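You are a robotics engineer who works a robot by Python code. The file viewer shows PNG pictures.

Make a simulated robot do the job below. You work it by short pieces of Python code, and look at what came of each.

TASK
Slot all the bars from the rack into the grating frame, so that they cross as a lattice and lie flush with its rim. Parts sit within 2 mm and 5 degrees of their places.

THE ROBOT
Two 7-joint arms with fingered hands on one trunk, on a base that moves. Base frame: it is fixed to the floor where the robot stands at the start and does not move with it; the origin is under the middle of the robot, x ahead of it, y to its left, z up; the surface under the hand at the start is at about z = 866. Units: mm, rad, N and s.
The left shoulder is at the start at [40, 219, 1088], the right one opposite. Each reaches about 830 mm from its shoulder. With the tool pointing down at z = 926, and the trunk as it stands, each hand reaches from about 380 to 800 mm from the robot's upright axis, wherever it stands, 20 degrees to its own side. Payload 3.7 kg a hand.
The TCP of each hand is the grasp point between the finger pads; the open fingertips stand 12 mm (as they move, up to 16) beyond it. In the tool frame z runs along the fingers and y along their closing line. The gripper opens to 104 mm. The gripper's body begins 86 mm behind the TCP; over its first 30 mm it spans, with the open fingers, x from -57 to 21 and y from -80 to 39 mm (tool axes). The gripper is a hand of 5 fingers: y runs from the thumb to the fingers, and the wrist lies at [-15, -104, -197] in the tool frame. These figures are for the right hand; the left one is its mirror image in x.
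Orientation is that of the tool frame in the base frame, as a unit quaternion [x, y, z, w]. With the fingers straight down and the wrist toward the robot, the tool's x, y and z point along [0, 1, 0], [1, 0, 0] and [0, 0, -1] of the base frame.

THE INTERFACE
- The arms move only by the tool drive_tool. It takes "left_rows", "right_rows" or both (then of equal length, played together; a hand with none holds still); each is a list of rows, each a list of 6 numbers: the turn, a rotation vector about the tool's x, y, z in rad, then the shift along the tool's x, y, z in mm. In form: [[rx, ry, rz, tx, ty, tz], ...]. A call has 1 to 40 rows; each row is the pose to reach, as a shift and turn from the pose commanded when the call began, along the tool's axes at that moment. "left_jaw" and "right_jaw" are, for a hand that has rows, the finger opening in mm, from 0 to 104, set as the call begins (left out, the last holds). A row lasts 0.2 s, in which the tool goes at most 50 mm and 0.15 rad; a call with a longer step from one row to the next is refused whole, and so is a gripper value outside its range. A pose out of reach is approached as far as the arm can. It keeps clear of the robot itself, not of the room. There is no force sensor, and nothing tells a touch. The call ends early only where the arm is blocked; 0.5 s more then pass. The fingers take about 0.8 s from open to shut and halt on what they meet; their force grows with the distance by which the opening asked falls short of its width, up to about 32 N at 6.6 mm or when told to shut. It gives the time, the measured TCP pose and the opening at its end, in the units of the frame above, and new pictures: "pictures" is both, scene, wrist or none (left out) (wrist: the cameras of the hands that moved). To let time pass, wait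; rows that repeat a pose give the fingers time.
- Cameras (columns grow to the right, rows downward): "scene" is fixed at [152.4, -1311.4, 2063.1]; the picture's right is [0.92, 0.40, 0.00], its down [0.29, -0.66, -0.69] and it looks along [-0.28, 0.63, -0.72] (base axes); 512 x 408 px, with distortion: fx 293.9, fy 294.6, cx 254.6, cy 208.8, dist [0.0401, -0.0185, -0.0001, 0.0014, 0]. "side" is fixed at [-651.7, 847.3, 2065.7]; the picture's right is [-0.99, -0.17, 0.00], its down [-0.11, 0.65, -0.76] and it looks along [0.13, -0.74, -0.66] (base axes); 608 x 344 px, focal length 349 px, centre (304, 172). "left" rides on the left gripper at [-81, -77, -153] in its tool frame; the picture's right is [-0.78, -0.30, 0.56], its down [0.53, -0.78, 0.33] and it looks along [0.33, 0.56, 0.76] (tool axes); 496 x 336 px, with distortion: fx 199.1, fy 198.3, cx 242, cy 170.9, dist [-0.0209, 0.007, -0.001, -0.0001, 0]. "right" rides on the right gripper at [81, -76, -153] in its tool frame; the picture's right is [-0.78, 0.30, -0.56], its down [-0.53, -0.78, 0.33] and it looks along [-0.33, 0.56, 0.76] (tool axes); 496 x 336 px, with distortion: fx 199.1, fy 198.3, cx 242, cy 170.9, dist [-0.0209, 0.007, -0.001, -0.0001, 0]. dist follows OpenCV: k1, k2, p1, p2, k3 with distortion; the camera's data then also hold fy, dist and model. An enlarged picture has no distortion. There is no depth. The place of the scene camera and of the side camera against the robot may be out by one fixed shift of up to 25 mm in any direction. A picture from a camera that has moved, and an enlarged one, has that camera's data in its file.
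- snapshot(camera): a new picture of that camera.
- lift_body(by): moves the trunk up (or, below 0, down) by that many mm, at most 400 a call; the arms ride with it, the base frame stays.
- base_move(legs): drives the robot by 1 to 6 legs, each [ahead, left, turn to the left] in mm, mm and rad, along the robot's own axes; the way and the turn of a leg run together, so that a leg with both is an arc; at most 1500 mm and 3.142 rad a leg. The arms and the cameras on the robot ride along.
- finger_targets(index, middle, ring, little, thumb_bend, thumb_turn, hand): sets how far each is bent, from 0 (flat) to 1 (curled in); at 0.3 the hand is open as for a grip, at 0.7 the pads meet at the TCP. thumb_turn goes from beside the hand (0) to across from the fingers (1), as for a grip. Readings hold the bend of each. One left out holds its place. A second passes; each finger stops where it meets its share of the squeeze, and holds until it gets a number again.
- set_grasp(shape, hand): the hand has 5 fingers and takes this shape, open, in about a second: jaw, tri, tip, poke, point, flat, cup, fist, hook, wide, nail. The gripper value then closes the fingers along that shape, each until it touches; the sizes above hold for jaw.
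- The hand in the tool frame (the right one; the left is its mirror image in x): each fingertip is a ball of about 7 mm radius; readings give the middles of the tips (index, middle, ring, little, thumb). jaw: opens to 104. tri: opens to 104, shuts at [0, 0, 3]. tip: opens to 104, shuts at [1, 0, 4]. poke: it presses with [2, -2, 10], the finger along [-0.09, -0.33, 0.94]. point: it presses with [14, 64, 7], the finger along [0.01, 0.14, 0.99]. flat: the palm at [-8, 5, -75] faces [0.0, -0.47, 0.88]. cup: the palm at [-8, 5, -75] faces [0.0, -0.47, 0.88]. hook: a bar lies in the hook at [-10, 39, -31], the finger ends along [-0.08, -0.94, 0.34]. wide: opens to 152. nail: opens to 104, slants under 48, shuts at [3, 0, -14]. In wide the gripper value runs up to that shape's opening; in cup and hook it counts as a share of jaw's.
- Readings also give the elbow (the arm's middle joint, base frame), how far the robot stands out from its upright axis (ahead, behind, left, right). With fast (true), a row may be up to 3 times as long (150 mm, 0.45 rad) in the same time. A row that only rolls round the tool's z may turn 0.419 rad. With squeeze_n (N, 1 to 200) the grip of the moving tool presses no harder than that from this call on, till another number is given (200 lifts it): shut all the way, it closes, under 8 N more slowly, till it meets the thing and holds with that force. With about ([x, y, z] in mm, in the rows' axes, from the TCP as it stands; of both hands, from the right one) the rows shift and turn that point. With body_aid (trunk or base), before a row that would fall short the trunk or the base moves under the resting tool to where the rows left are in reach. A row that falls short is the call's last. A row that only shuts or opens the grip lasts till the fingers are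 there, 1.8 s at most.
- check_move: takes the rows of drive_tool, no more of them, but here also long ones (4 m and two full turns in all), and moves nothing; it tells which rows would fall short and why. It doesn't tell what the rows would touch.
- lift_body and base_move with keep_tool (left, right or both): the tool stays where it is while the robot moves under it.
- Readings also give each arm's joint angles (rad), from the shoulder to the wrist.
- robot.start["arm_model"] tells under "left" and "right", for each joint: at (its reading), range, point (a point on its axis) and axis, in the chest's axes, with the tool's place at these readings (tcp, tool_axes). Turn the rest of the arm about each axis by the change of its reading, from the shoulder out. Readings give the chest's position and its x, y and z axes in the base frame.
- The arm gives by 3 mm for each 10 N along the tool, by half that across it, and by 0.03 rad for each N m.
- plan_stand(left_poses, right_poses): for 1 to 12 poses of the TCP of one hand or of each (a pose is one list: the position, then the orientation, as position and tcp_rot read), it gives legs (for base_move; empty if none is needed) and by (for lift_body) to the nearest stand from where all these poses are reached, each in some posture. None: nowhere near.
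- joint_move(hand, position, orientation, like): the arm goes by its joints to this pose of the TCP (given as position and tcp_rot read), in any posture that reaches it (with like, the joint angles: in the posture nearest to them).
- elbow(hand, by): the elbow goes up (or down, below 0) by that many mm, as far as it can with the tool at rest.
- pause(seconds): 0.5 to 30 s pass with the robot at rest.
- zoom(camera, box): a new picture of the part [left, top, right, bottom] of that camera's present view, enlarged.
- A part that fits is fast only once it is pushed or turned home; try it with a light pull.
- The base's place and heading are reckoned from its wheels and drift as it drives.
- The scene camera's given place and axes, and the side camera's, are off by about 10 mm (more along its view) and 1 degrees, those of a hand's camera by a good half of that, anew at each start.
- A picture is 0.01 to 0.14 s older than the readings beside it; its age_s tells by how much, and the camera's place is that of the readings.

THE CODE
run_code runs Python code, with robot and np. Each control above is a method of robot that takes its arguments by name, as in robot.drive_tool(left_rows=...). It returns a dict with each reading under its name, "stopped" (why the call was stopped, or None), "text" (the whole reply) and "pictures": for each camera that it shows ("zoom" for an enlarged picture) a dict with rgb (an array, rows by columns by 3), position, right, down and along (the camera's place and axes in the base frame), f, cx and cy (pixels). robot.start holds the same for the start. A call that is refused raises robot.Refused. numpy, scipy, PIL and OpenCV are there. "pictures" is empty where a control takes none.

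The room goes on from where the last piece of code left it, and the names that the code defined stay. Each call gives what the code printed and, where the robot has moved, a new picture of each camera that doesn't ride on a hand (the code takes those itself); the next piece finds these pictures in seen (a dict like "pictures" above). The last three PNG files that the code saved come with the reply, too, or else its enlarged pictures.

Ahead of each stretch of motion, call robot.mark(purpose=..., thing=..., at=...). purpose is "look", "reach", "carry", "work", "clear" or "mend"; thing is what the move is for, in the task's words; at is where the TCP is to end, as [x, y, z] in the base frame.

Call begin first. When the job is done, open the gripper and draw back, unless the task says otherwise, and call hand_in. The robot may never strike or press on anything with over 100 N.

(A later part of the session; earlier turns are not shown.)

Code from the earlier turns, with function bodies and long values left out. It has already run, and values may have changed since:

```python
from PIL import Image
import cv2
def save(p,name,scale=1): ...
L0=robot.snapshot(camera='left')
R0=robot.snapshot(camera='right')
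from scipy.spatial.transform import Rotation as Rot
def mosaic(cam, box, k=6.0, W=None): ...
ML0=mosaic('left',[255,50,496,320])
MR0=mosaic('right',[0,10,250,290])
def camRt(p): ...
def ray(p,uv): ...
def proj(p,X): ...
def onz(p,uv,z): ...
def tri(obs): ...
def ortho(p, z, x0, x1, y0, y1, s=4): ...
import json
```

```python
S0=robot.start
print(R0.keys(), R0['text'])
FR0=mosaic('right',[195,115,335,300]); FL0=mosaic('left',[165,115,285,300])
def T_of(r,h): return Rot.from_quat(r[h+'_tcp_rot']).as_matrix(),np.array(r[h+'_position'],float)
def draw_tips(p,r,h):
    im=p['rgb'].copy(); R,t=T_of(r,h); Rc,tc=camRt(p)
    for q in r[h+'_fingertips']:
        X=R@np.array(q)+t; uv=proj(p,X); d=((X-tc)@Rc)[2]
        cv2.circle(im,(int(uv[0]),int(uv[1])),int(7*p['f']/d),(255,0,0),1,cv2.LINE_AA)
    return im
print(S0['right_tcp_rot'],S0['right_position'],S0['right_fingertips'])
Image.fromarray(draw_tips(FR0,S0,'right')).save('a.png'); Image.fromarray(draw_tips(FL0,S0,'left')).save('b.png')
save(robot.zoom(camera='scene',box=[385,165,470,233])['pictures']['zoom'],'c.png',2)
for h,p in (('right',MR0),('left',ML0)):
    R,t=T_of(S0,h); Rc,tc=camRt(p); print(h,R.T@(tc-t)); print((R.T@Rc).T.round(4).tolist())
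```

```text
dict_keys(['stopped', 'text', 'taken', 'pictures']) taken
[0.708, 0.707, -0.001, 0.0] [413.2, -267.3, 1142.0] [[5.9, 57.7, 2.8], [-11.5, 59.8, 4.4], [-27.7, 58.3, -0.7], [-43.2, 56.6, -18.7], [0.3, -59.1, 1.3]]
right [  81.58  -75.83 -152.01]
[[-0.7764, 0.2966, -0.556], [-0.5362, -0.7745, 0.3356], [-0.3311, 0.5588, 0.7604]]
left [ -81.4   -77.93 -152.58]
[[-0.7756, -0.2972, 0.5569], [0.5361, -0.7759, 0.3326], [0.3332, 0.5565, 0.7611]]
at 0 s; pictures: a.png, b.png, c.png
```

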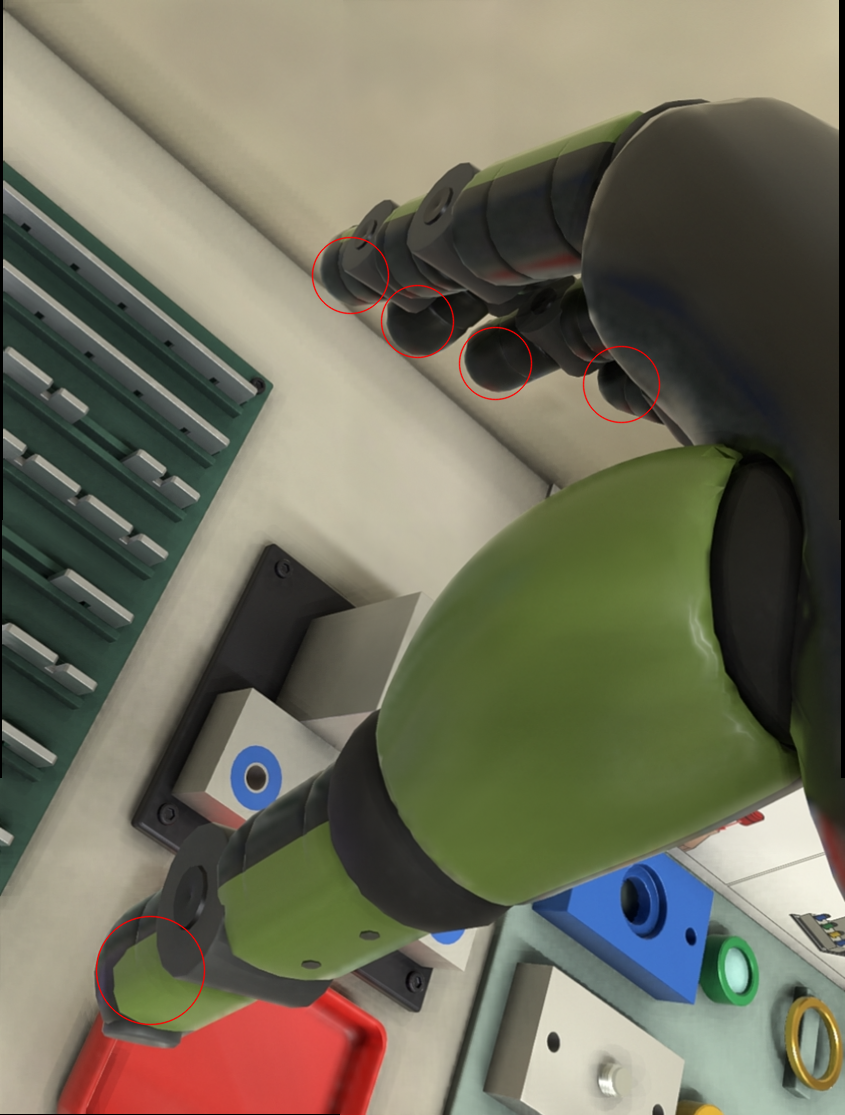

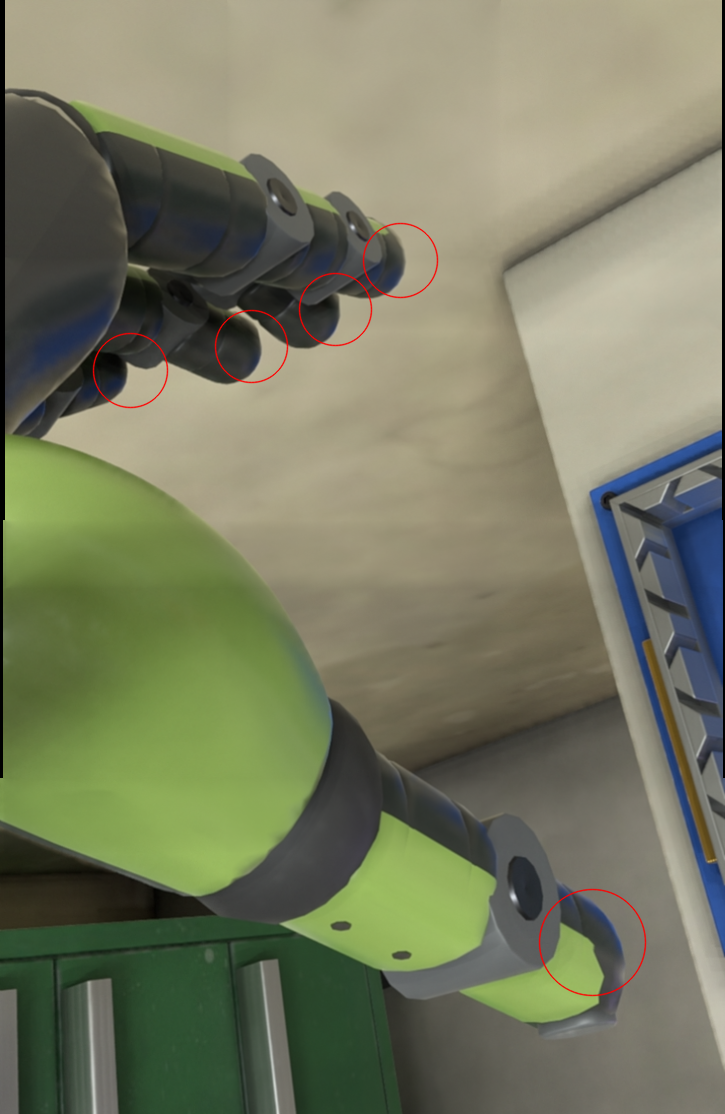

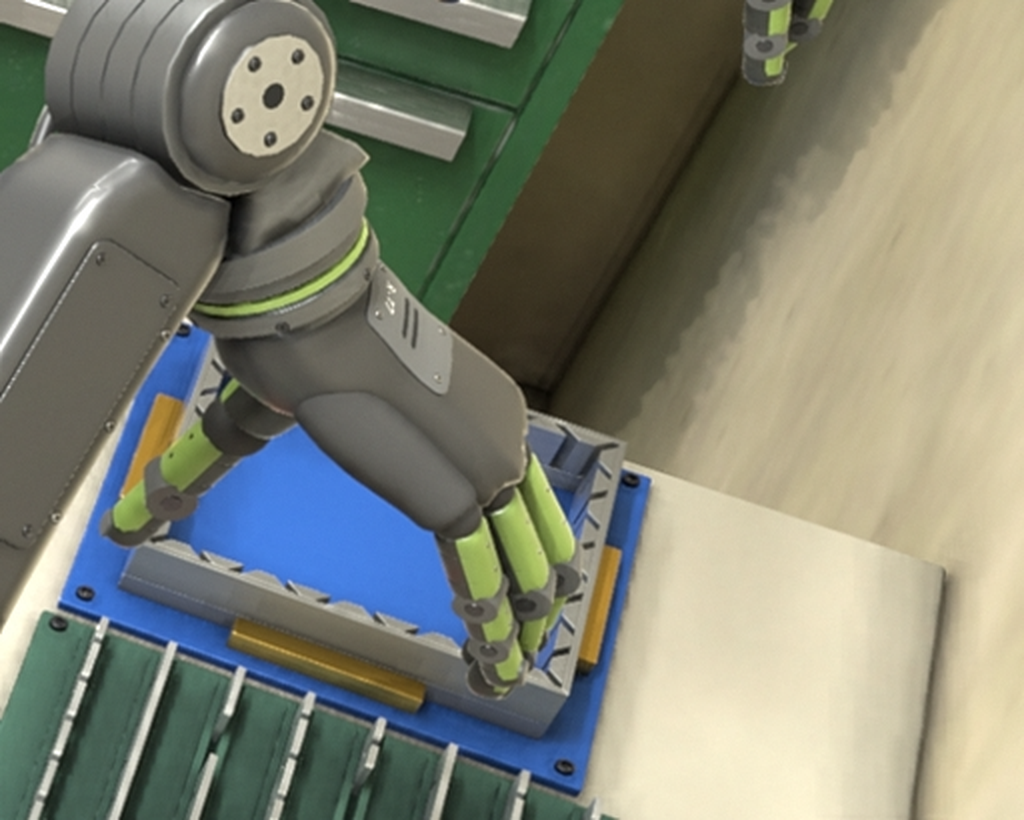

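```python
RD=np.array([[0,1,0],[1,0,0],[0,0,-1.]]).T
def Rz(deg): return Rot.from_euler('z',deg,degrees=True).as_matrix()
def Rdown(yaw): return Rz(yaw)@RD
CMD={h:T_of(S0,h) for h in('left','right')}
def rel(T0,T1):
    R0,t0=T0;R1,t1=T1
    return list(Rot.from_matrix(R0.T@R1).as_rotvec())+list(R0.T@(np.asarray(t1)-t0))
def chk(h,poses):
    rows=[[float(v) for v in rel(CMD[h],P)] for P in poses]
    return robot.check_move(**{h+'_rows':rows})
C=np.array([515,90,900.])
for h in('right','left'):
  for yaw in(38.5,-51.5):
    n=Rz(yaw)@np.array([1,0,0.])
    r=chk(h,[(Rdown(yaw),C+[0,0,40]),(Rdown(yaw),C+104*n),(Rdown(yaw),C-104*n)]); print(h,yaw,r['text'])
  r=chk(h,[(Rdown(-6.6),np.array(p)) for p in [(400,-45,885),(640,-80,885),(605,-375,885),(360,-350,885)]]); print(h,'rack',r['text'])
print(r.keys())
```

```text
right 38.5 every row is in reach
right fingertips at the last pose, as now bent (base frame): [[474.0, 68.0, 898.0], [486.0, 55.0, 897.0], [496.0, 42.0, 901.0], [504.0, 29.0, 920.0], [387.0, -10.0, 899.0]]
right -51.5 right hand would fall short: row 1, 2, 3 (row 1: the arm would meet the other arm; short by 89.0 mm and 0.192 rad; no clear posture reaches the last pose from here; it does with the base 71.0 mm ahead and 71.0 to the left; it does with the tool turned by [0.209, 0.157, 0.0] rad about the base axes; with body_aid the robot looks for a place from which the rows are in reach)
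right fingertips at the last pose, as now bent (base frame): [[490.0, 131.0, 899.0], [478.0, 120.0, 898.0], [464.0, 109.0, 902.0], [451.0, 102.0, 921.0], [413.0, 219.0, 900.0]]
right rack every row is in reach
right fingertips at the last pose, as now bent (base frame): [[418.0, -349.0, 883.0], [417.0, -366.0, 882.0], [415.0, -383.0, 886.0], [411.0, -398.0, 905.0], [301.0, -342.0, 884.0]]
left 38.5 every row is in reach
left fingertips at the last pose, as now bent (base frame): [[482.0, 57.0, 898.0], [472.0, 71.0, 897.0], [462.0, 85.0, 901.0], [451.0, 95.0, 920.0], [387.0, -11.0, 899.0]]
left -51.5 every row is in reach
left fingertips at the last pose, as now bent (base frame): [[481.0, 123.0, 898.0], [495.0, 133.0, 897.0], [509.0, 143.0, 901.0], [518.0, 154.0, 920.0], [413.0, 218.0, 899.0]]
left rack left hand would fall short: row 3, 4 (row 3: joint 2 at its end (1 is at the shoulder); short by 211.0 mm and 0.0 rad; no clear posture reaches the last pose from here; it does with the base -141.0 mm ahead and -141.0 to the left; with body_aid the robot looks for a place from which the rows are in reach)
left fingertips at the last pose, as now bent (base frame): [[416.0, -362.0, 883.0], [419.0, -345.0, 882.0], [422.0, -328.0, 886.0], [421.0, -313.0, 905.0], [301.0, -343.0, 884.0]]
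dict_keys(['stopped', 'text', 'left hand would fall short', 'left fingertips at the last pose, as now bent (base frame)', 'pictures'])
at 0 s; pictures: scene, side
```

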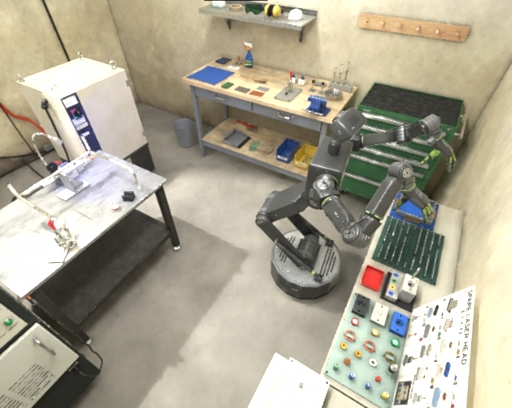

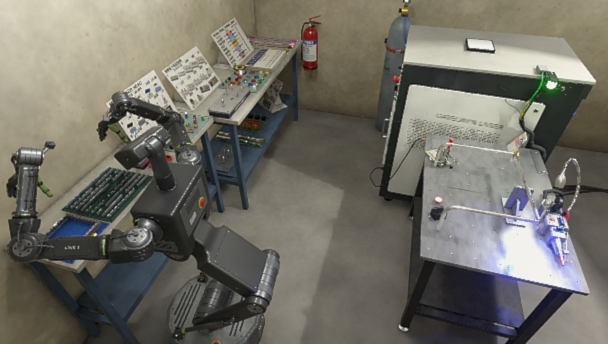

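```python
from scipy.optimize import least_squares, minimize
AM=S0['arm_model']
def fk(h,q,pts=False):
    m=AM[h]; R=np.eye(3); t=np.zeros(3); P=[]
    for i in range(7):
        a=np.array(m['axis'][i]); a=a/np.linalg.norm(a); p=np.array(m['point'][i])
        P.append(R@p+t)
        Ri=Rot.from_rotvec(a*(q[i]-m['at'][i])).as_matrix()
        t=R@(p-Ri@p)+t; R=R@Ri
    Rt=R@np.array(m['tool_axes']).T; tt=R@np.array(m['tcp'])+t
    return (Rt,tt,np.array(P)) if pts else (Rt,tt)
CH=np.array(S0['chest position'])
def ik_margin(h,R,t,chest=CH,q0=None):
    rg=np.array(AM[h]['range']); q0=np.array(AM[h]['at']) if q0 is None else q0
    def eq(x):
        Rt,tt=fk(h,x[:7]); return np.r_[(tt+chest-t)/300,Rot.from_matrix(Rt.T@R).as_rotvec()]
    best=None
    for k in range(3):
        qs=q0+(np.random.RandomState(k).randn(7)*0.3 if k else 0)
        s=minimize(lambda x:-x[7],np.r_[qs,0],constraints=[{'type':'eq','fun':eq},{'type':'ineq','fun':lambda x:np.r_[x[:7]-rg[:,0]-x[7],rg[:,1]-x[:7]-x[7]]}],method='SLSQP',options={'maxiter':80})
        if np.abs(eq(s.x)).max()<1e-3 and (best is None or s.x[7]>best[7]+0.02): best=s.x
    return best
for name,ch in [('here',CH),('left150',CH+[0,150,0])]:
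    print(name)
    for yaw in(38.5,-51.5):
        n=Rz(yaw)@np.array([1,0,0.])
        for p in (C+[0,0,50],C+104*n,C-104*n):
            b=ik_margin('right',Rdown(yaw),p,ch)
            print(yaw,p,b, None if b is None else fk('right',b[:7],True)[2][3]+ch)
    for p in [(400,-45,885),(640,-80,885),(605,-375,885),(360,-350,885)]:
        b=ik_margin('right',Rdown(-6.6),np.array(p),ch); print(p,b,None if b is None else fk('right',b[:7],True)[2][3]+ch)
```

```text
here
38.5 [515.  90. 950.] [ 1.73  0.21 -1.59  1.53 -1.84  1.09 -2.39  0.61] [ 351.6  -265.68 1137.89]
38.5 [596.39 154.74 900.  ] [ 1.59 -0.12 -1.57  0.9  -1.8   0.98 -2.72  0.28] [ 353.6  -161.05 1094.24]
38.5 [433.61  25.26 900.  ] [ 1.2   0.39 -1.14  2.01 -2.24  1.5  -2.38  0.5 ] [ 324.99 -321.87  988.92]
-51.5 [515.  90. 950.] [ 1.79 -0.28 -1.69  1.01 -1.84  1.89 -1.05  0.12] [ 333.44 -111.65 1152.01]
-51.5 [579.74   8.61 900.  ] [ 1.72 -0.1  -1.81  1.03 -1.89  1.71 -1.15  0.3 ] [ 351.82 -168.11 1132.  ]
-51.5 [450.26 171.39 900.  ] [ 1.6  -0.53 -1.57  0.87 -2.05  1.99 -0.95 -0.13] [ 304.67  -41.46 1095.64]
(400, -45, 885) [ 1.61  0.45 -1.63  2.23 -2.18  1.72 -1.28  0.29] [ 335.68 -337.98 1098.88]
(640, -80, 885) [ 1.6   0.35 -1.64  1.29 -2.12  1.23 -1.96  0.75] [ 346.27 -307.63 1096.41]
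(605, -375, 885) [ 1.84  0.99 -2.    1.44 -1.8   0.86 -2.44  0.57] [ 226.37 -473.7  1131.02]
(360, -350, 885) [ 0.68  1.74 -0.78  2.43 -2.11  1.03 -2.09  0.09] [  28.02 -534.13 1127.03]
left150
38.5 [515.  90. 950.] [ 2.03  0.59 -1.98  1.79 -1.57  0.79 -2.56  0.44] [ 289.74 -231.43 1201.54]
38.5 [596.39 154.74 900.  ] [ 1.77  0.31 -1.87  1.33 -1.57  0.78 -2.73  0.28] [ 343.56 -148.6  1145.08]
38.5 [433.61  25.26 900.  ] [ 1.06  0.85 -0.92  2.17 -2.02  1.38 -2.66  0.34] [ 240.17 -296.65  990.4 ]
-51.5 [515.  90. 950.] [ 2.12  0.11 -2.1   1.55 -1.52  1.54 -0.95  0.47] [ 316.57  -85.74 1245.99]
-51.5 [579.74   8.61 900.  ] [ 1.91  0.3  -2.06  1.44 -1.79  1.5  -1.12  0.5 ] [ 335.33 -144.47 1181.98]
-51.5 [450.26 171.39 900.  ] [ 1.96 -0.07 -1.96  1.59 -1.58  1.68 -0.68  0.33] [ 335.39  -27.99 1201.22]
(400, -45, 885) [ 0.98  0.93 -0.93  2.42 -2.36  1.79 -1.86  0.09] [ 216.08 -313.5   985.19]
(640, -80, 885) [ 1.66  0.69 -1.73  1.39 -2.01  1.06 -2.17  0.83] [ 298.12 -255.03 1107.56]
(605, -375, 885) [ 1.6   1.08 -1.65  1.02 -1.57  0.89 -3.08 -0.07] [ 208.67 -339.05 1091.9 ]
(360, -350, 885) [ 0.44  2.07 -0.86  2.04 -1.57  0.45 -2.73  0.27] [  -5.78 -355.27 1217.98]
at 0 s; pictures: none, as the robot has not moved
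```

```python
def o2b(u,v): return np.array([680-v/3.5,-10-u/3.5,880])
ends={'L7a':((91,956),(752,1032)),'U3a':((843,1045),(1139,1079)),'U5a':((103,853),(581,908)),'L5a':((676,920),(1151,976)),
'U1a':((115,750),(226,762)),'U9':((322,774),(1163,874)),'L3a':((127,648),(423,681)),'L7b':((516,693),(1175,771)),
'L1a':((139,543),(251,556)),'U1b':((1077,655),(1188,668)),'U7a':((151,441),(813,518)),'L3b':((908,531),(1201,565)),
'L9':((164,338),(1008,437)),'L1b':((1102,450),(1213,463)),'L5b':((175,234),(654,289)),'U5b':((747,302),(1226,360)),
'U3b':((187,131),(483,165)),'U7b':((576,177),(1238,257))}
for k,(a,b) in ends.items():
    A,B=o2b(*a),o2b(*b); print(k,(A+B)/2,round(np.linalg.norm(A-B),1),round(np.degrees(np.arctan2(-(A-B)[0],(A-B)[1])),2))
tests=[(-6.6,(o2b(*ends[k][0])+o2b(*ends[k][1]))/2+[0,0,5]) for k in('L7a','U3a','U5a','U1a','U7b','L1b','U3b')]
for yaw in(38.5,-51.5):
    n=Rz(yaw)@np.array([1,0,0.]); tests+=[(yaw,C+104*n),(yaw,C-104*n)]
for d in([0,60,0],[0,90,0],[-30,90,0],[0,90,50],[-30,110,50]):
    print(d,np.array([ (lambda b: -9 if b is None else b[7])(ik_margin('right',Rdown(y),p,CH+d)) for y,p in tests]))
print('table back edge',onz(ML0,(5,632),862),onz(ML0,(1110,2),862),'front-left corner',onz(ML0,(222,1583),862))
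```

```text
L7a [ 396.   -130.43  880.  ] 190.1 -6.56
U3a [ 376.57 -293.14  880.  ] 85.1 -6.55
U5a [ 428.43 -107.71  880.  ] 137.5 -6.56
L5a [ 409.14 -271.    880.  ] 136.7 -6.72
U1a [464.   -58.71 880.  ] 31.9 -6.17
U9 [ 444.57 -222.14  880.  ] 242.0 -6.78
L3a [490.14 -88.57 880.  ] 85.1 -6.36
L7b [ 470.86 -251.57  880.  ] 189.6 -6.75
L1a [523.   -65.71 880.  ] 32.2 -6.62
U1b [ 491.   -333.57  880.  ] 31.9 -6.68
U7a [ 543.   -147.71  880.  ] 190.4 -6.63
L3b [ 523.43 -311.29  880.  ] 84.3 -6.62
L9 [ 569.29 -177.43  880.  ] 242.8 -6.69
L1b [ 549.57 -340.71  880.  ] 31.9 -6.68
L5b [ 605.29 -128.43  880.  ] 137.8 -6.55
U5b [ 585.43 -291.86  880.  ] 137.9 -6.9
U3b [ 637.71 -105.71  880.  ] 85.1 -6.55
U7b [ 618.   -269.14  880.  ] 190.5 -6.89
[0, 60, 0] [0.08 0.14 0.21 0.39 0.67 0.58 0.82 0.34 0.41 0.45 0.1 ]
[0, 90, 0] [0.08 0.2  0.2  0.36 0.59 0.47 0.83 0.33 0.38 0.49 0.18]
[-30, 90, 0] [0.19 0.3  0.31 0.47 0.5  0.42 0.82 0.16 0.49 0.49 0.18]
[0, 90, 50] [0.1  0.22 0.22 0.38 0.64 0.53 0.77 0.38 0.39 0.51 0.18]
[-30, 110, 50] [0.21 0.36 0.33 0.48 0.47 0.39 0.82 0.18 0.49 0.54 0.23]
table back edge [760.47 156.85 862.  ] [ 709.46 -285.23  862.  ] front-left corner [387.91 224.61 862.  ]
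at 0 s; pictures: none, as the robot has not moved
```

```python
a=robot.zoom(camera='scene',box=[300,70,500,230])['pictures']['zoom']; save(a,'a.png',2); ZA=a
b=robot.zoom(camera='side',box=[0,90,300,344])['pictures']['zoom']; save(b,'b.png',2); ZB=b
```

```text
at 0 s; pictures: a.png, b.png
```

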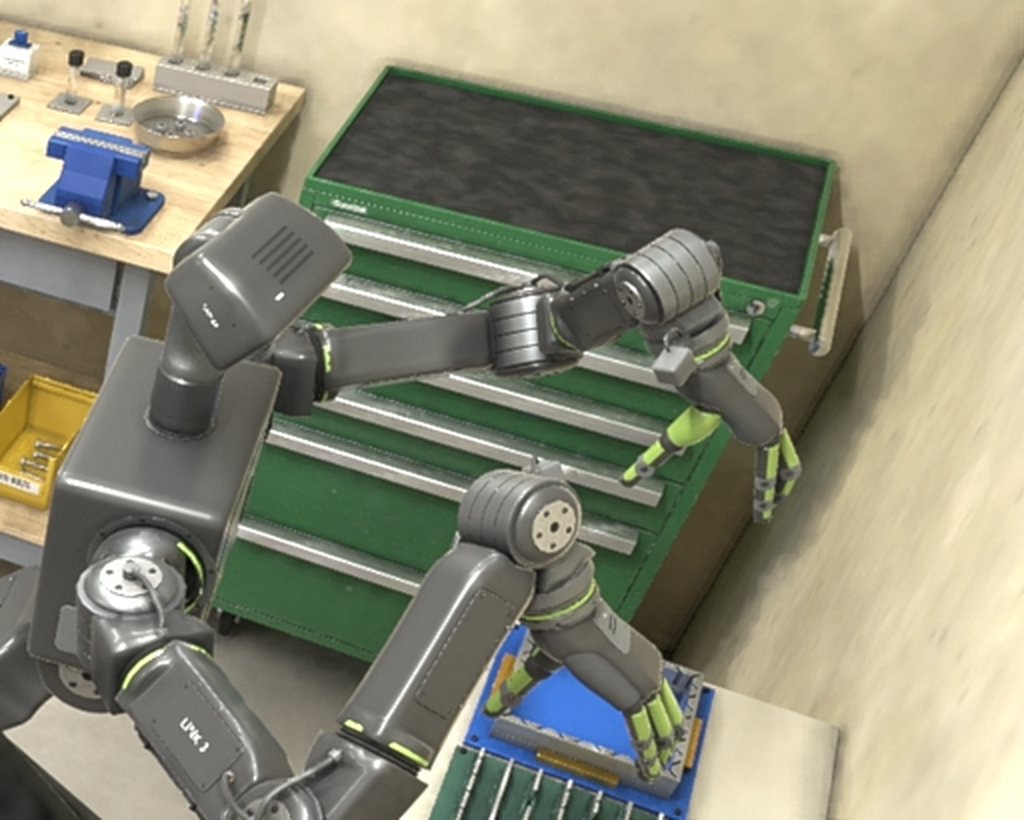

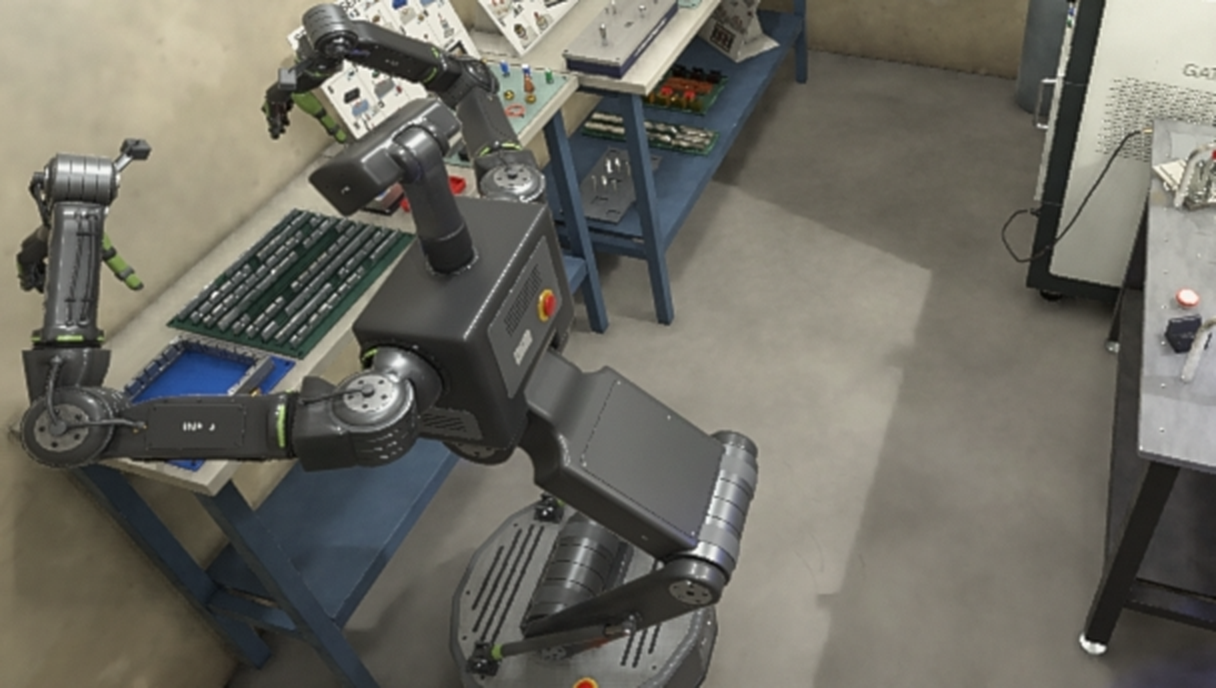

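```python
LOG=[]
robot.mark(purpose='reach',thing='first notch-up bar in the rack',at=[396,-130,930])
r=robot.base_move(legs=[[-30,100,0]]); print(r['text'])
r=robot.set_grasp(shape='tri',hand='right'); print(r['text']); LAST=r
CMD={h:T_of(r,h) for h in('left','right')}
```

```text
t: 1.6
left_position: [472.9, 207.2, 1149.0]
left_tcp_rot: [0.707, 0.707, -0.001, -0.001]
left_finger_gap: 103.6
left_shape: jaw
left_bend: [0.3, 0.3, 0.3, 0.3, 0.3, 0.97]
left_fingertips: [[-6.5, 58.2, 2.8], [10.7, 59.3, 4.3], [28.7, 60.6, 0.1], [43.1, 57.2, -18.3], [0.3, -58.3, 1.8]]
left_joint angles: [1.749, 0.403, -0.909, 1.616, 1.119, -2.012, 0.965]
left_elbow: [302.3, 432.5, 1152.9]
right_position: [383.1, -161.9, 1141.7]
right_tcp_rot: [0.708, 0.707, -0.001, 0.0]
right_finger_gap: 103.7
right_shape: jaw
right_bend: [0.3, 0.3, 0.3, 0.3, 0.3, 0.97]
right_fingertips: [[5.9, 57.7, 2.8], [-11.5, 59.8, 4.4], [-27.7, 58.3, -0.7], [-43.2, 56.6, -18.7], [0.3, -59.1, 1.3]]
right_joint angles: [1.716, 0.956, -0.78, 1.965, -1.707, 2.011, -2.279]
right_elbow: [199.5, -365.6, 1133.2]
trunk travel left (down, up): [-325.0, 146.0]
robot x, y, heading: [-34.7, 100.4, 0.001]
stands out: [577.0, 387.0, 406.0, 548.0]
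chest position: [-28.6, 103.5, 1086.8]
chest axes: [[1.0, -0.0002, -0.0014], [0.0002, 1.0, -0.0007], [0.0014, 0.0007, 1.0]]
t: 2.5
left_position: [471.6, 205.0, 1149.2]
left_tcp_rot: [0.707, 0.707, -0.001, -0.002]
left_finger_gap: 103.6
left_shape: jaw
left_bend: [0.3, 0.3, 0.3, 0.3, 0.3, 0.97]
left_fingertips: [[-6.5, 58.2, 2.8], [10.7, 59.3, 4.3], [28.7, 60.6, 0.1], [43.1, 57.2, -18.3], [0.3, -58.3, 1.8]]
left_joint angles: [1.749, 0.403, -0.909, 1.616, 1.119, -2.014, 0.965]
left_elbow: [301.4, 432.1, 1153.3]
right_position: [384.3, -164.7, 1141.5]
right_tcp_rot: [0.708, 0.706, -0.001, -0.002]
right_finger_gap: 102.4
right_shape: tri
right_bend: [0.31, 0.3, 0.94, 0.93, 0.3, 0.97]
right_fingertips: [[8.9, 57.1, 2.9], [-8.9, 58.8, 3.6], [-24.8, -7.2, -52.3], [-36.6, -8.7, -55.7], [0.0, -60.3, 1.8]]
right_joint angles: [1.714, 0.958, -0.78, 1.963, -1.709, 2.011, -2.279]
right_elbow: [204.2, -366.4, 1128.1]
trunk travel left (down, up): [-325.0, 146.0]
robot x, y, heading: [-34.7, 100.3, 0.001]
stands out: [577.0, 386.0, 404.0, 550.0]
chest position: [-27.7, 101.8, 1087.6]
chest axes: [[1.0, -0.0005, -0.0018], [0.0005, 1.0, 0.001], [0.0018, -0.001, 1.0]]
at 3 s; pictures: scene, side
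```

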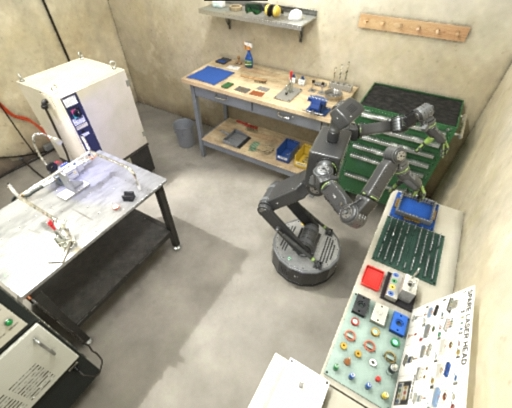

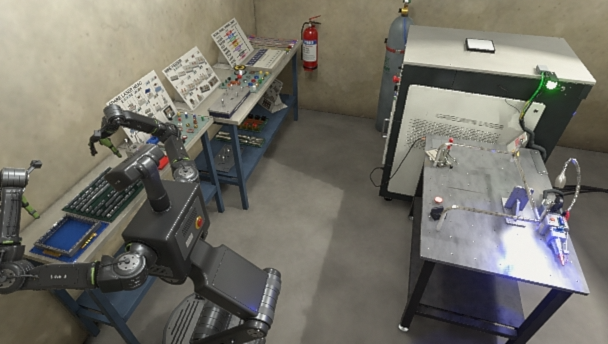

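```python
S1=LAST
MR1=mosaic('right',[0,40,330,336]); ML1=mosaic('left',[255,60,496,336])
save(MR1,'a.png',0.7); save(ML1,'b.png',0.7)
print(MR1['position'],ML1['position'])
```

```text
[ 309.   -83.8 1292.9] [ 395.8  123.7 1301.8]
at 3 s; pictures: a.png, b.png
```

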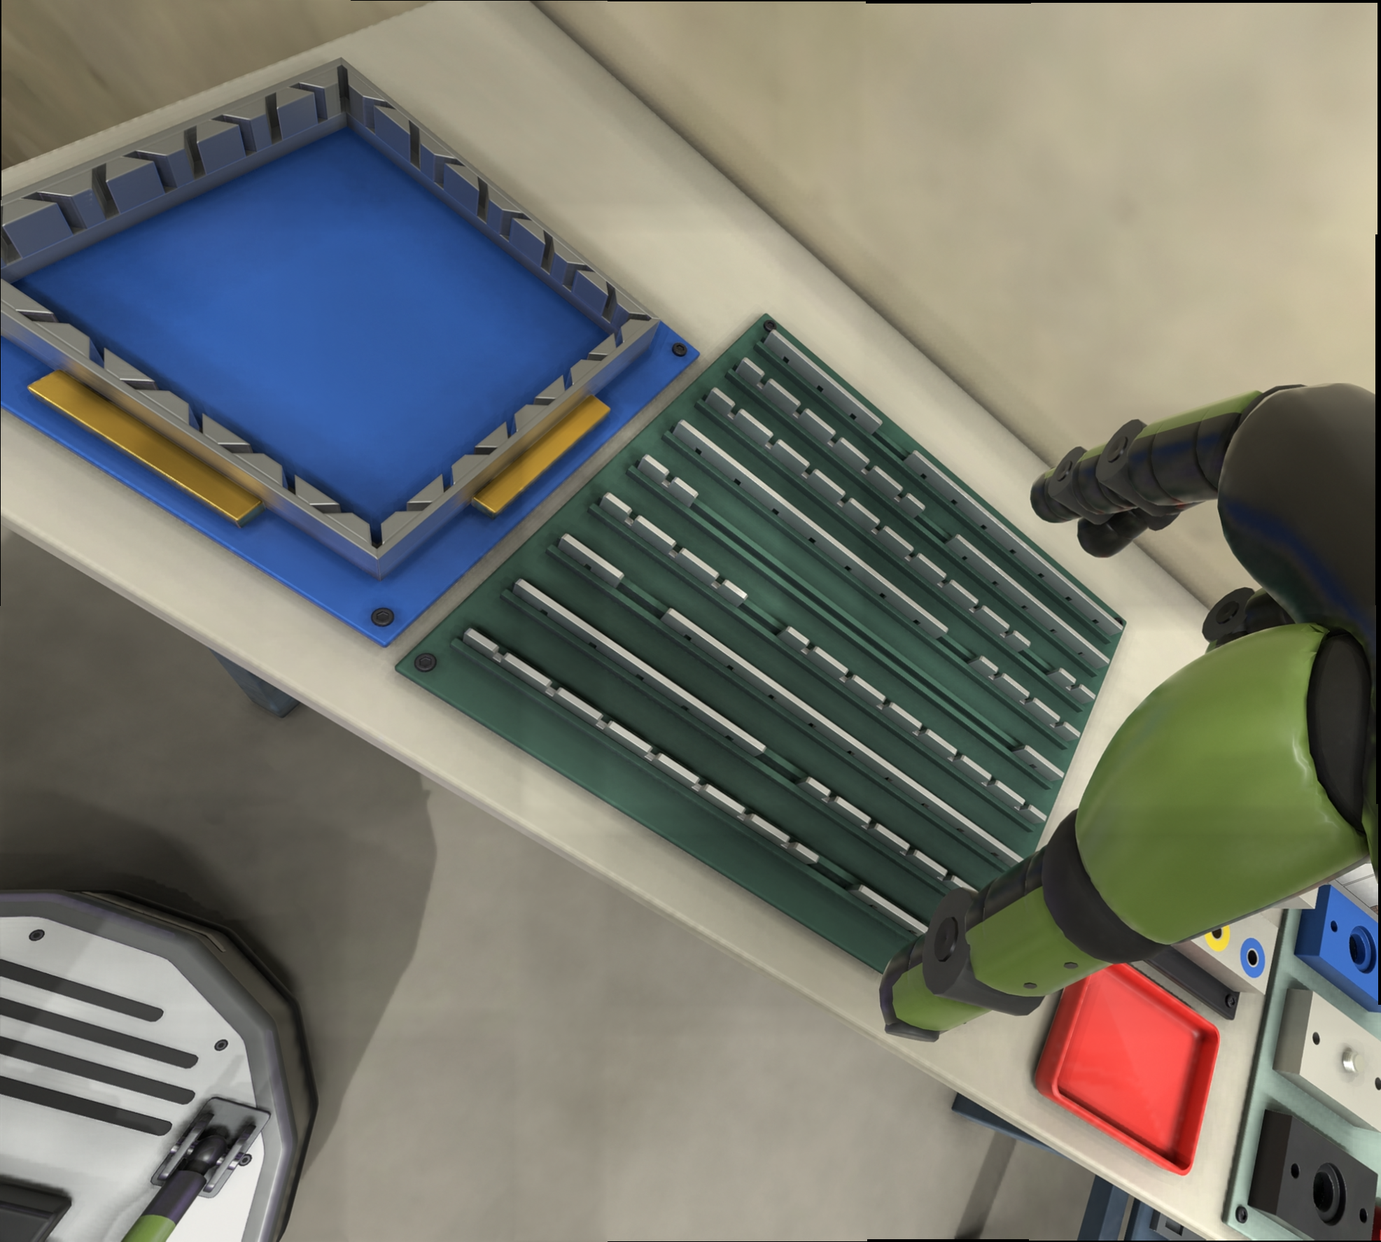

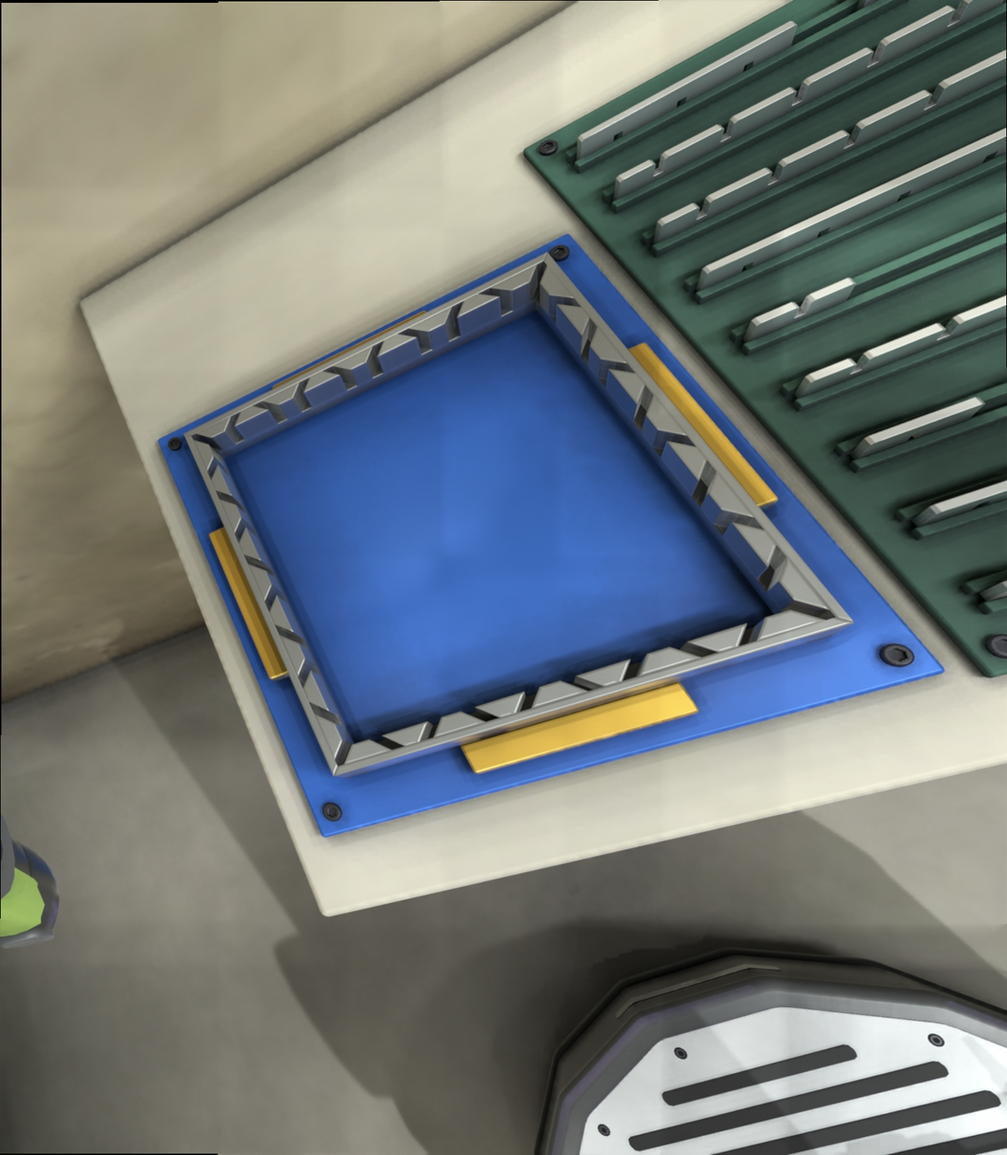

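```python
from scipy.spatial.transform import Slerp
HE={}
for h,p in (('right',MR0),('left',ML0)):
    R,t=T_of(S0,h); Rc,tc=camRt(p); HE[h]=(R.T@Rc, np.array([81,-76,-153.]) if h=='right' else np.array([-81,-77,-153.]))
def cam_from_tool(h,T):
    R,t=T; return R@HE[h][0], R@HE[h][1]+t
def rawproj(h,T,X):
    Rc,tc=cam_from_tool(h,T); Y=(np.asarray(X,float)-tc)@Rc
    return np.stack([Y[...,0]/Y[...,2]*199.1+242,Y[...,1]/Y[...,2]*198.3+170.9],-1)
FC=np.array([[595,-14,890],[617,170,890],[434,190,890],[413,7,890]])
for yaw,p in [(-70,(600,450,1000)),(-70,(600,420,1030)),(-60,(600,420,1030)),(-80,(600,400,1030))]:
    T=(Rdown(yaw),np.array(p,float)); print(yaw,p,rawproj('left',T,FC).round().tolist(),cam_from_tool('left',T)[1],chk('left',[T])['text'].split('\n')[0])
def path(Ts,vmax=42.,wmax=0.13,ease=True):
    # smooth path through poses Ts (first = present), corners rounded; returns list of poses
    P=np.array([T[1] for T in Ts],float); Q=Rot.from_matrix(np.array([T[0] for T in Ts]))
    d=[max(np.linalg.norm(P[i+1]-P[i])/vmax,(Q[i].inv()*Q[i+1]).magnitude()/wmax,1e-3) for i in range(len(Ts)-1)]
    s=np.r_[0,np.cumsum(d)]; n=max(1,int(np.ceil(s[-1]+(1.0 if ease and s[-1]>1 else 0))))
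    w=np.ones(n)
    if ease and n>=3: w[0]=0.55; w[-1]=0.45
    u=np.cumsum(w)/w.sum()*s[-1]; u[-1]=s[-1]
    sl=Slerp(s,Q)
    return [(sl(min(x,s[-1])).as_matrix(),np.array([np.interp(x,s,P[:,j]) for j in range(3)])) for x in u]
def drive(right=None,left=None,**kw):
    global LAST
    a={}; n=max(len(right or []),len(left or []))
    for h,ps in(('right',right),('left',left)):
        if ps:
            ps=list(ps)+[ps[-1]]*(n-len(ps))
            a[h+'_rows']=[[float(v) for v in rel(CMD[h],P)] for P in ps]
    r=robot.drive_tool(**a,**kw); LAST=r
    for h,ps in(('right',right),('left',left)):
        if ps:
            CMD[h]=(ps[-1][0].copy(),np.array(ps[-1][1],float))
            e=np.array(rel(CMD[h],T_of(r,h)))
            print(h,'t',r['t'],'cmd',CMD[h][1],'read',r[h+'_position'],'err mrad',(e[:3]*1000).round(1),'gap',r[h+'_finger_gap'])
    if r['stopped'] or 'short' in r['text']: print('!!!',r['stopped'],r['text'])
    LOG.append((dict(CMD),{k:v for k,v in r.items() if k!='pictures'}))
    return r
```

```text
-70 (600, 450, 1000) [[267.0, 18.0], [264.0, 80.0], [375.0, 32.0], [359.0, -39.0]] [ 497.55  494.65 1153.  ] left hand would fall short: row 1 (row 1: the arm is stretched; short by 11.0 mm and 0.035 rad; the last pose is in reach with the trunk moved by 100.0 mm; with body_aid the robot looks for a place from which the rows are in reach)
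-70 (600, 420, 1030) [[274.0, 37.0], [272.0, 101.0], [381.0, 61.0], [365.0, -13.0]] [ 497.55  464.65 1183.  ] left hand would fall short: row 1 (row 1: the arm is stretched; short by 6.0 mm and 0.017 rad; the last pose is in reach with the trunk moved by 50.0 mm; with body_aid the robot looks for a place from which the rows are in reach)
-60 (600, 420, 1030) [[306.0, 19.0], [292.0, 92.0], [421.0, 63.0], [421.0, -30.0]] [ 491.35  446.18 1183.  ] every row is in reach
-80 (600, 400, 1030) [[249.0, 60.0], [255.0, 118.0], [352.0, 71.0], [324.0, 10.0]] [ 506.86  461.76 1183.  ] left hand would fall short: row 1 (row 1: joint 4 at its end (1 is at the shoulder); short by 16.0 mm and 0.087 rad; no clear posture reaches the last pose from here; it does with the base 100.0 mm ahead and 0.0 to the left; it does with the tool turned by [0.436, -0.297, 0.0] rad about the base axes; with body_aid the robot looks for a place from which the rows are in reach)
at 3 s; pictures: scene, side
```

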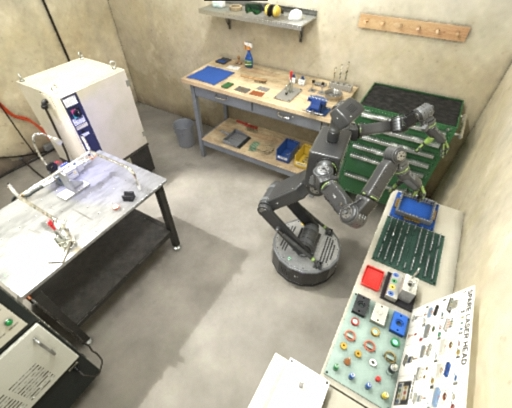

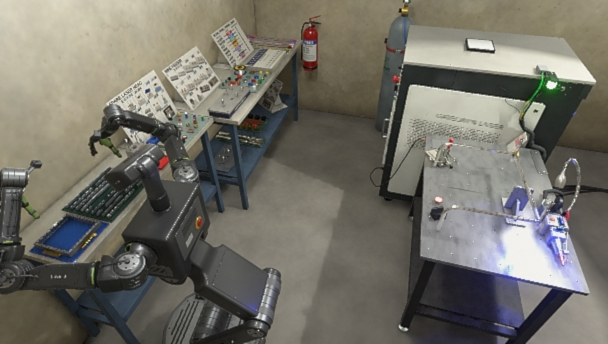

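```python
def Rx(deg): return Rot.from_euler('x',deg,degrees=True).as_matrix()
def Ry(deg): return Rot.from_euler('y',deg,degrees=True).as_matrix()
for yaw,tilt,p in [(-55,20,(640,410,1030)),(-50,25,(650,420,1040)),(-55,25,(630,420,1050)),(-45,25,(640,430,1050))]:
    R=Rdown(yaw)@Rx(-tilt); T=(R,np.array(p,float))
    rr=chk('left',[T])
    print(yaw,tilt,p,'z',R[:,2],rawproj('left',T,FC).round().tolist(),cam_from_tool('left',T)[1],rr['text'])
print(chk('right',[(Rdown(-6.6),np.array([396,-130,930.]))])['text'])
```

```text
-55 20 (640, 410, 1030) z [ 0.2  -0.28 -0.94] [[373.0, 61.0], [351.0, 125.0], [536.0, 95.0], [524.0, 6.0]] [ 502.13  465.68 1147.44] every row is in reach
left fingertips at the last pose, as now bent (base frame): [[666.0, 363.0, 1048.0], [680.0, 372.0, 1047.0], [694.0, 382.0, 1051.0], [701.0, 398.0, 1068.0], [607.0, 457.0, 1008.0]]
-50 25 (650, 420, 1040) z [ 0.27 -0.32 -0.91] [[411.0, 65.0], [381.0, 131.0], [611.0, 105.0], [601.0, 4.0]] [ 501.53  470.93 1146.12] every row is in reach
left fingertips at the last pose, as now bent (base frame): [[679.0, 377.0, 1063.0], [693.0, 387.0, 1062.0], [705.0, 398.0, 1066.0], [710.0, 416.0, 1082.0], [615.0, 462.0, 1014.0]]
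-55 25 (630, 420, 1050) z [ 0.24 -0.35 -0.91] [[379.0, 80.0], [356.0, 140.0], [530.0, 114.0], [520.0, 33.0]] [ 486.53  483.67 1156.12] every row is in reach
left fingertips at the last pose, as now bent (base frame): [[655.0, 374.0, 1072.0], [669.0, 383.0, 1072.0], [683.0, 393.0, 1076.0], [689.0, 411.0, 1092.0], [598.0, 465.0, 1024.0]]
-45 25 (640, 430, 1050) z [ 0.3  -0.3  -0.91] [[432.0, 61.0], [392.0, 131.0], [636.0, 117.0], [651.0, 1.0]] [ 487.66  467.79 1156.12] every row is in reach
left fingertips at the last pose, as now bent (base frame): [[672.0, 390.0, 1072.0], [685.0, 401.0, 1072.0], [697.0, 413.0, 1076.0], [700.0, 432.0, 1092.0], [601.0, 469.0, 1024.0]]
every row is in reach
right fingertips at the last pose, as now bent (base frame): [[453.0, -127.0, 929.0], [452.0, -144.0, 928.0], [385.0, -152.0, 984.0], [381.0, -164.0, 987.0], [335.0, -122.0, 929.0]]
at 3 s; pictures: scene, side
```

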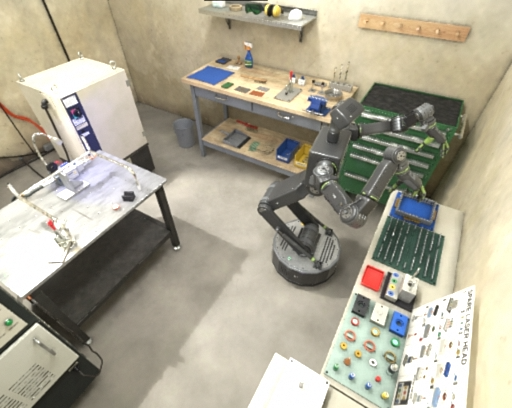

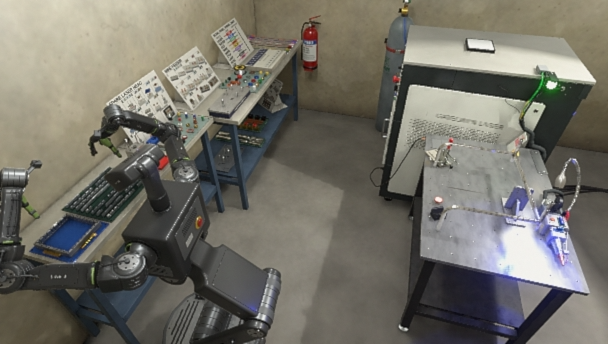

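```python
cands=[]
for yaw in(-30,-40,-50,-60,-70):
  for tx in(0,10,20,30):
    for ty in(-30,-20,-10,0,10,20,30):
        R=Rdown(yaw)@Rx(-tx)@Ry(ty); camp=np.array([520,410,1170.]); t=camp-R@HE['left'][1]
        uv=rawproj('left',(R,t),FC)
        tips=(R@np.array([[0,70,10],[50,65,0],[0,-65,10]]).T).T+t
        if uv[:,0].min()>275 and uv[:,0].max()<480 and uv[:,1].min()>25 and uv[:,1].max()<320 and tips[:,1].min()>335:
            b=ik_margin('left',R,t,np.array(S1['chest position']))
            print(yaw,tx,ty,t.round(),uv.round().tolist(),tips[:,1].min().round(),None if b is None else b[7].round(2))
```

```text
at 3 s; pictures: none, as the robot has not moved
```

```python
cands=[]
for cy in(430,460):
 for yaw in(-40,-50,-60,-70,-80):
  for tx in(0,10,20,30,40):
    for ty in(-30,-20,-10,0,10,20,30):
        R=Rdown(yaw)@Rx(-tx)@Ry(ty); camp=np.array([490,cy,1190.]); t=camp-R@HE['left'][1]
        uv=rawproj('left',(R,t),FC)
        tips=(R@np.array([[0,70,10],[50,65,0],[0,-65,10]]).T).T+t
        if uv[:,0].min()>260 and uv[:,0].max()<485 and uv[:,1].min()>20 and uv[:,1].max()<320 and tips[:,1].min()>320:
            cands.append((cy,yaw,tx,ty,t,uv,tips,R))
print(len(cands))
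for cy,yaw,tx,ty,t,uv,tips,R in cands[:40]:
    b=ik_margin('left',R,t,np.array(S1['chest position']))
    print(cy,yaw,tx,ty,t.round(),uv.round().tolist(),tips[:,1].min().round(),None if b is None else b[7].round(2))
```

```text
21
430 -40 0 -30 [ 545.  376. 1017.] [[317.0, 88.0], [272.0, 135.0], [365.0, 180.0], [401.0, 117.0]] 327.0 0.56
430 -40 0 -20 [ 564.  399. 1019.] [[342.0, 62.0], [297.0, 119.0], [406.0, 155.0], [447.0, 78.0]] 351.0 0.61
430 -40 10 -20 [ 586.  380. 1034.] [[352.0, 98.0], [310.0, 152.0], [430.0, 189.0], [464.0, 111.0]] 332.0 0.68
430 -50 0 -20 [ 558.  386. 1019.] [[304.0, 65.0], [271.0, 123.0], [375.0, 144.0], [398.0, 71.0]] 330.0 0.5
430 -50 0 -10 [ 580.  405. 1025.] [[325.0, 38.0], [294.0, 107.0], [416.0, 115.0], [439.0, 25.0]] 350.0 0.57
430 -50 10 -10 [ 598.  384. 1041.] [[341.0, 77.0], [311.0, 139.0], [443.0, 149.0], [458.0, 64.0]] 329.0 0.64
430 -60 0 -10 [ 575.  390. 1025.] [[288.0, 52.0], [270.0, 118.0], [381.0, 112.0], [385.0, 32.0]] 328.0 0.46
430 -60 10 0 [ 611.  382. 1053.] [[329.0, 65.0], [314.0, 132.0], [451.0, 111.0], [444.0, 24.0]] 321.0 0.58
460 -40 0 -30 [ 545.  406. 1017.] [[321.0, 82.0], [279.0, 126.0], [370.0, 167.0], [404.0, 108.0]] 357.0 0.5
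460 -40 0 -20 [ 564.  429. 1019.] [[346.0, 53.0], [303.0, 108.0], [411.0, 141.0], [450.0, 68.0]] 381.0 0.55
460 -40 10 -30 [ 567.  387. 1033.] [[327.0, 116.0], [288.0, 158.0], [387.0, 198.0], [414.0, 138.0]] 338.0 0.56
460 -40 10 -20 [ 586.  410. 1034.] [[356.0, 90.0], [316.0, 141.0], [434.0, 173.0], [465.0, 101.0]] 362.0 0.62
460 -40 20 -30 [ 587.  371. 1054.] [[336.0, 148.0], [300.0, 191.0], [410.0, 232.0], [430.0, 167.0]] 323.0 0.61
460 -50 0 -20 [ 558.  416. 1019.] [[307.0, 57.0], [275.0, 112.0], [377.0, 130.0], [398.0, 61.0]] 360.0 0.43
460 -50 10 -20 [ 576.  394. 1034.] [[318.0, 95.0], [288.0, 146.0], [395.0, 163.0], [410.0, 96.0]] 338.0 0.49
460 -50 10 -10 [ 598.  414. 1041.] [[344.0, 69.0], [315.0, 128.0], [442.0, 132.0], [457.0, 53.0]] 359.0 0.53
460 -50 20 -10 [ 613.  396. 1062.] [[361.0, 104.0], [334.0, 160.0], [475.0, 168.0], [481.0, 89.0]] 342.0 0.56
460 -60 0 -10 [ 575.  420. 1025.] [[289.0, 44.0], [271.0, 106.0], [379.0, 97.0], [384.0, 22.0]] 358.0 0.31
460 -60 10 -10 [ 588.  396. 1041.] [[306.0, 82.0], [289.0, 138.0], [400.0, 131.0], [399.0, 62.0]] 334.0 0.36
460 -60 20 0 [ 622.  393. 1073.] [[352.0, 91.0], [337.0, 151.0], [483.0, 131.0], [469.0, 52.0]] 333.0 0.46
460 -70 10 0 [ 601.  391. 1053.] [[295.0, 78.0], [291.0, 136.0], [402.0, 103.0], [383.0, 37.0]] 325.0 0.2
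at 3 s; pictures: none, as the robot has not moved
```

```python
TLpark=(Rdown(-40)@Rx(-10)@Ry(-20),np.array([586,410,1034.]))
Th=(Rdown(-6.6),np.array([396,-130,925.]))
pl=path([CMD['left'],TLpark]); pr=path([CMD['right'],Th],vmax=35)
print(len(pl),len(pr))
robot.mark(purpose='reach',thing='first notch-up bar in the rack',at=[396,-130,925])
r=drive(right=pr,left=pl,right_jaw=14); print(r['text'])
S2=r
MR2=mosaic('right',[0,0,400,336]); save(MR2,'a.png',0.6)
ML2=mosaic('left',[280,20,496,215]); save(ML2,'b.png',1)
save(robot.zoom(camera='scene',box=[355,185,440,253])['pictures']['zoom'],'c.png',2)
```

```text
8 8
right t 5.4 cmd [ 396. -130.  925.] read [395.4, -126.0, 925.7] err mrad [ 1.5  1.3 -4.8] gap 12.8
left t 5.4 cmd [ 586.  410. 1034.] read [585.0, 410.4, 1033.3] err mrad [-2.   1.3  7.1] gap 103.6
t: 5.4
left_position: [585.0, 410.4, 1033.3]
left_tcp_rot: [0.897, 0.398, -0.119, 0.152]
left_finger_gap: 103.6
left_shape: jaw
left_bend: [0.3, 0.3, 0.3, 0.3, 0.3, 0.97]
left_fingertips: [[-6.5, 58.2, 2.8], [10.7, 59.3, 4.3], [28.7, 60.6, 0.1], [43.1, 57.2, -18.3], [0.3, -58.3, 1.8]]
left_joint angles: [1.477, 0.668, -0.693, 0.74, 1.663, -1.588, -0.546]
left_elbow: [269.1, 508.3, 1080.8]
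right_position: [395.4, -126.0, 925.7]
right_tcp_rot: [0.745, 0.667, 0.0, -0.001]
right_finger_gap: 12.8
right_shape: tri
right_bend: [0.64, 0.64, 0.95, 0.96, 0.65, 1.0]
right_fingertips: [[8.7, 14.2, 4.2], [-8.7, 14.1, 3.5], [-25.6, -7.1, -54.9], [-36.4, -7.7, -60.5], [0.7, -14.5, 3.0]]
right_joint angles: [1.401, 1.114, -1.225, 2.327, -2.115, 1.574, -1.887]
right_elbow: [167.6, -391.7, 1068.8]
left joints allow a turn about the tool's z of: [0.175, -2.269]
right joints allow a turn about the tool's z of: [5.236, -0.698]
trunk travel left (down, up): [-325.0, 146.0]
robot x, y, heading: [-34.7, 100.3, 0.001]
stands out: [698.0, 387.0, 512.0, 562.0]
chest position: [-27.0, 103.1, 1087.7]
chest axes: [[1.0, -0.0005, -0.0019], [0.0005, 1.0, -0.0002], [0.0019, 0.0002, 1.0]]
at 5 s; pictures: scene, side, a.png, b.png, c.png
```

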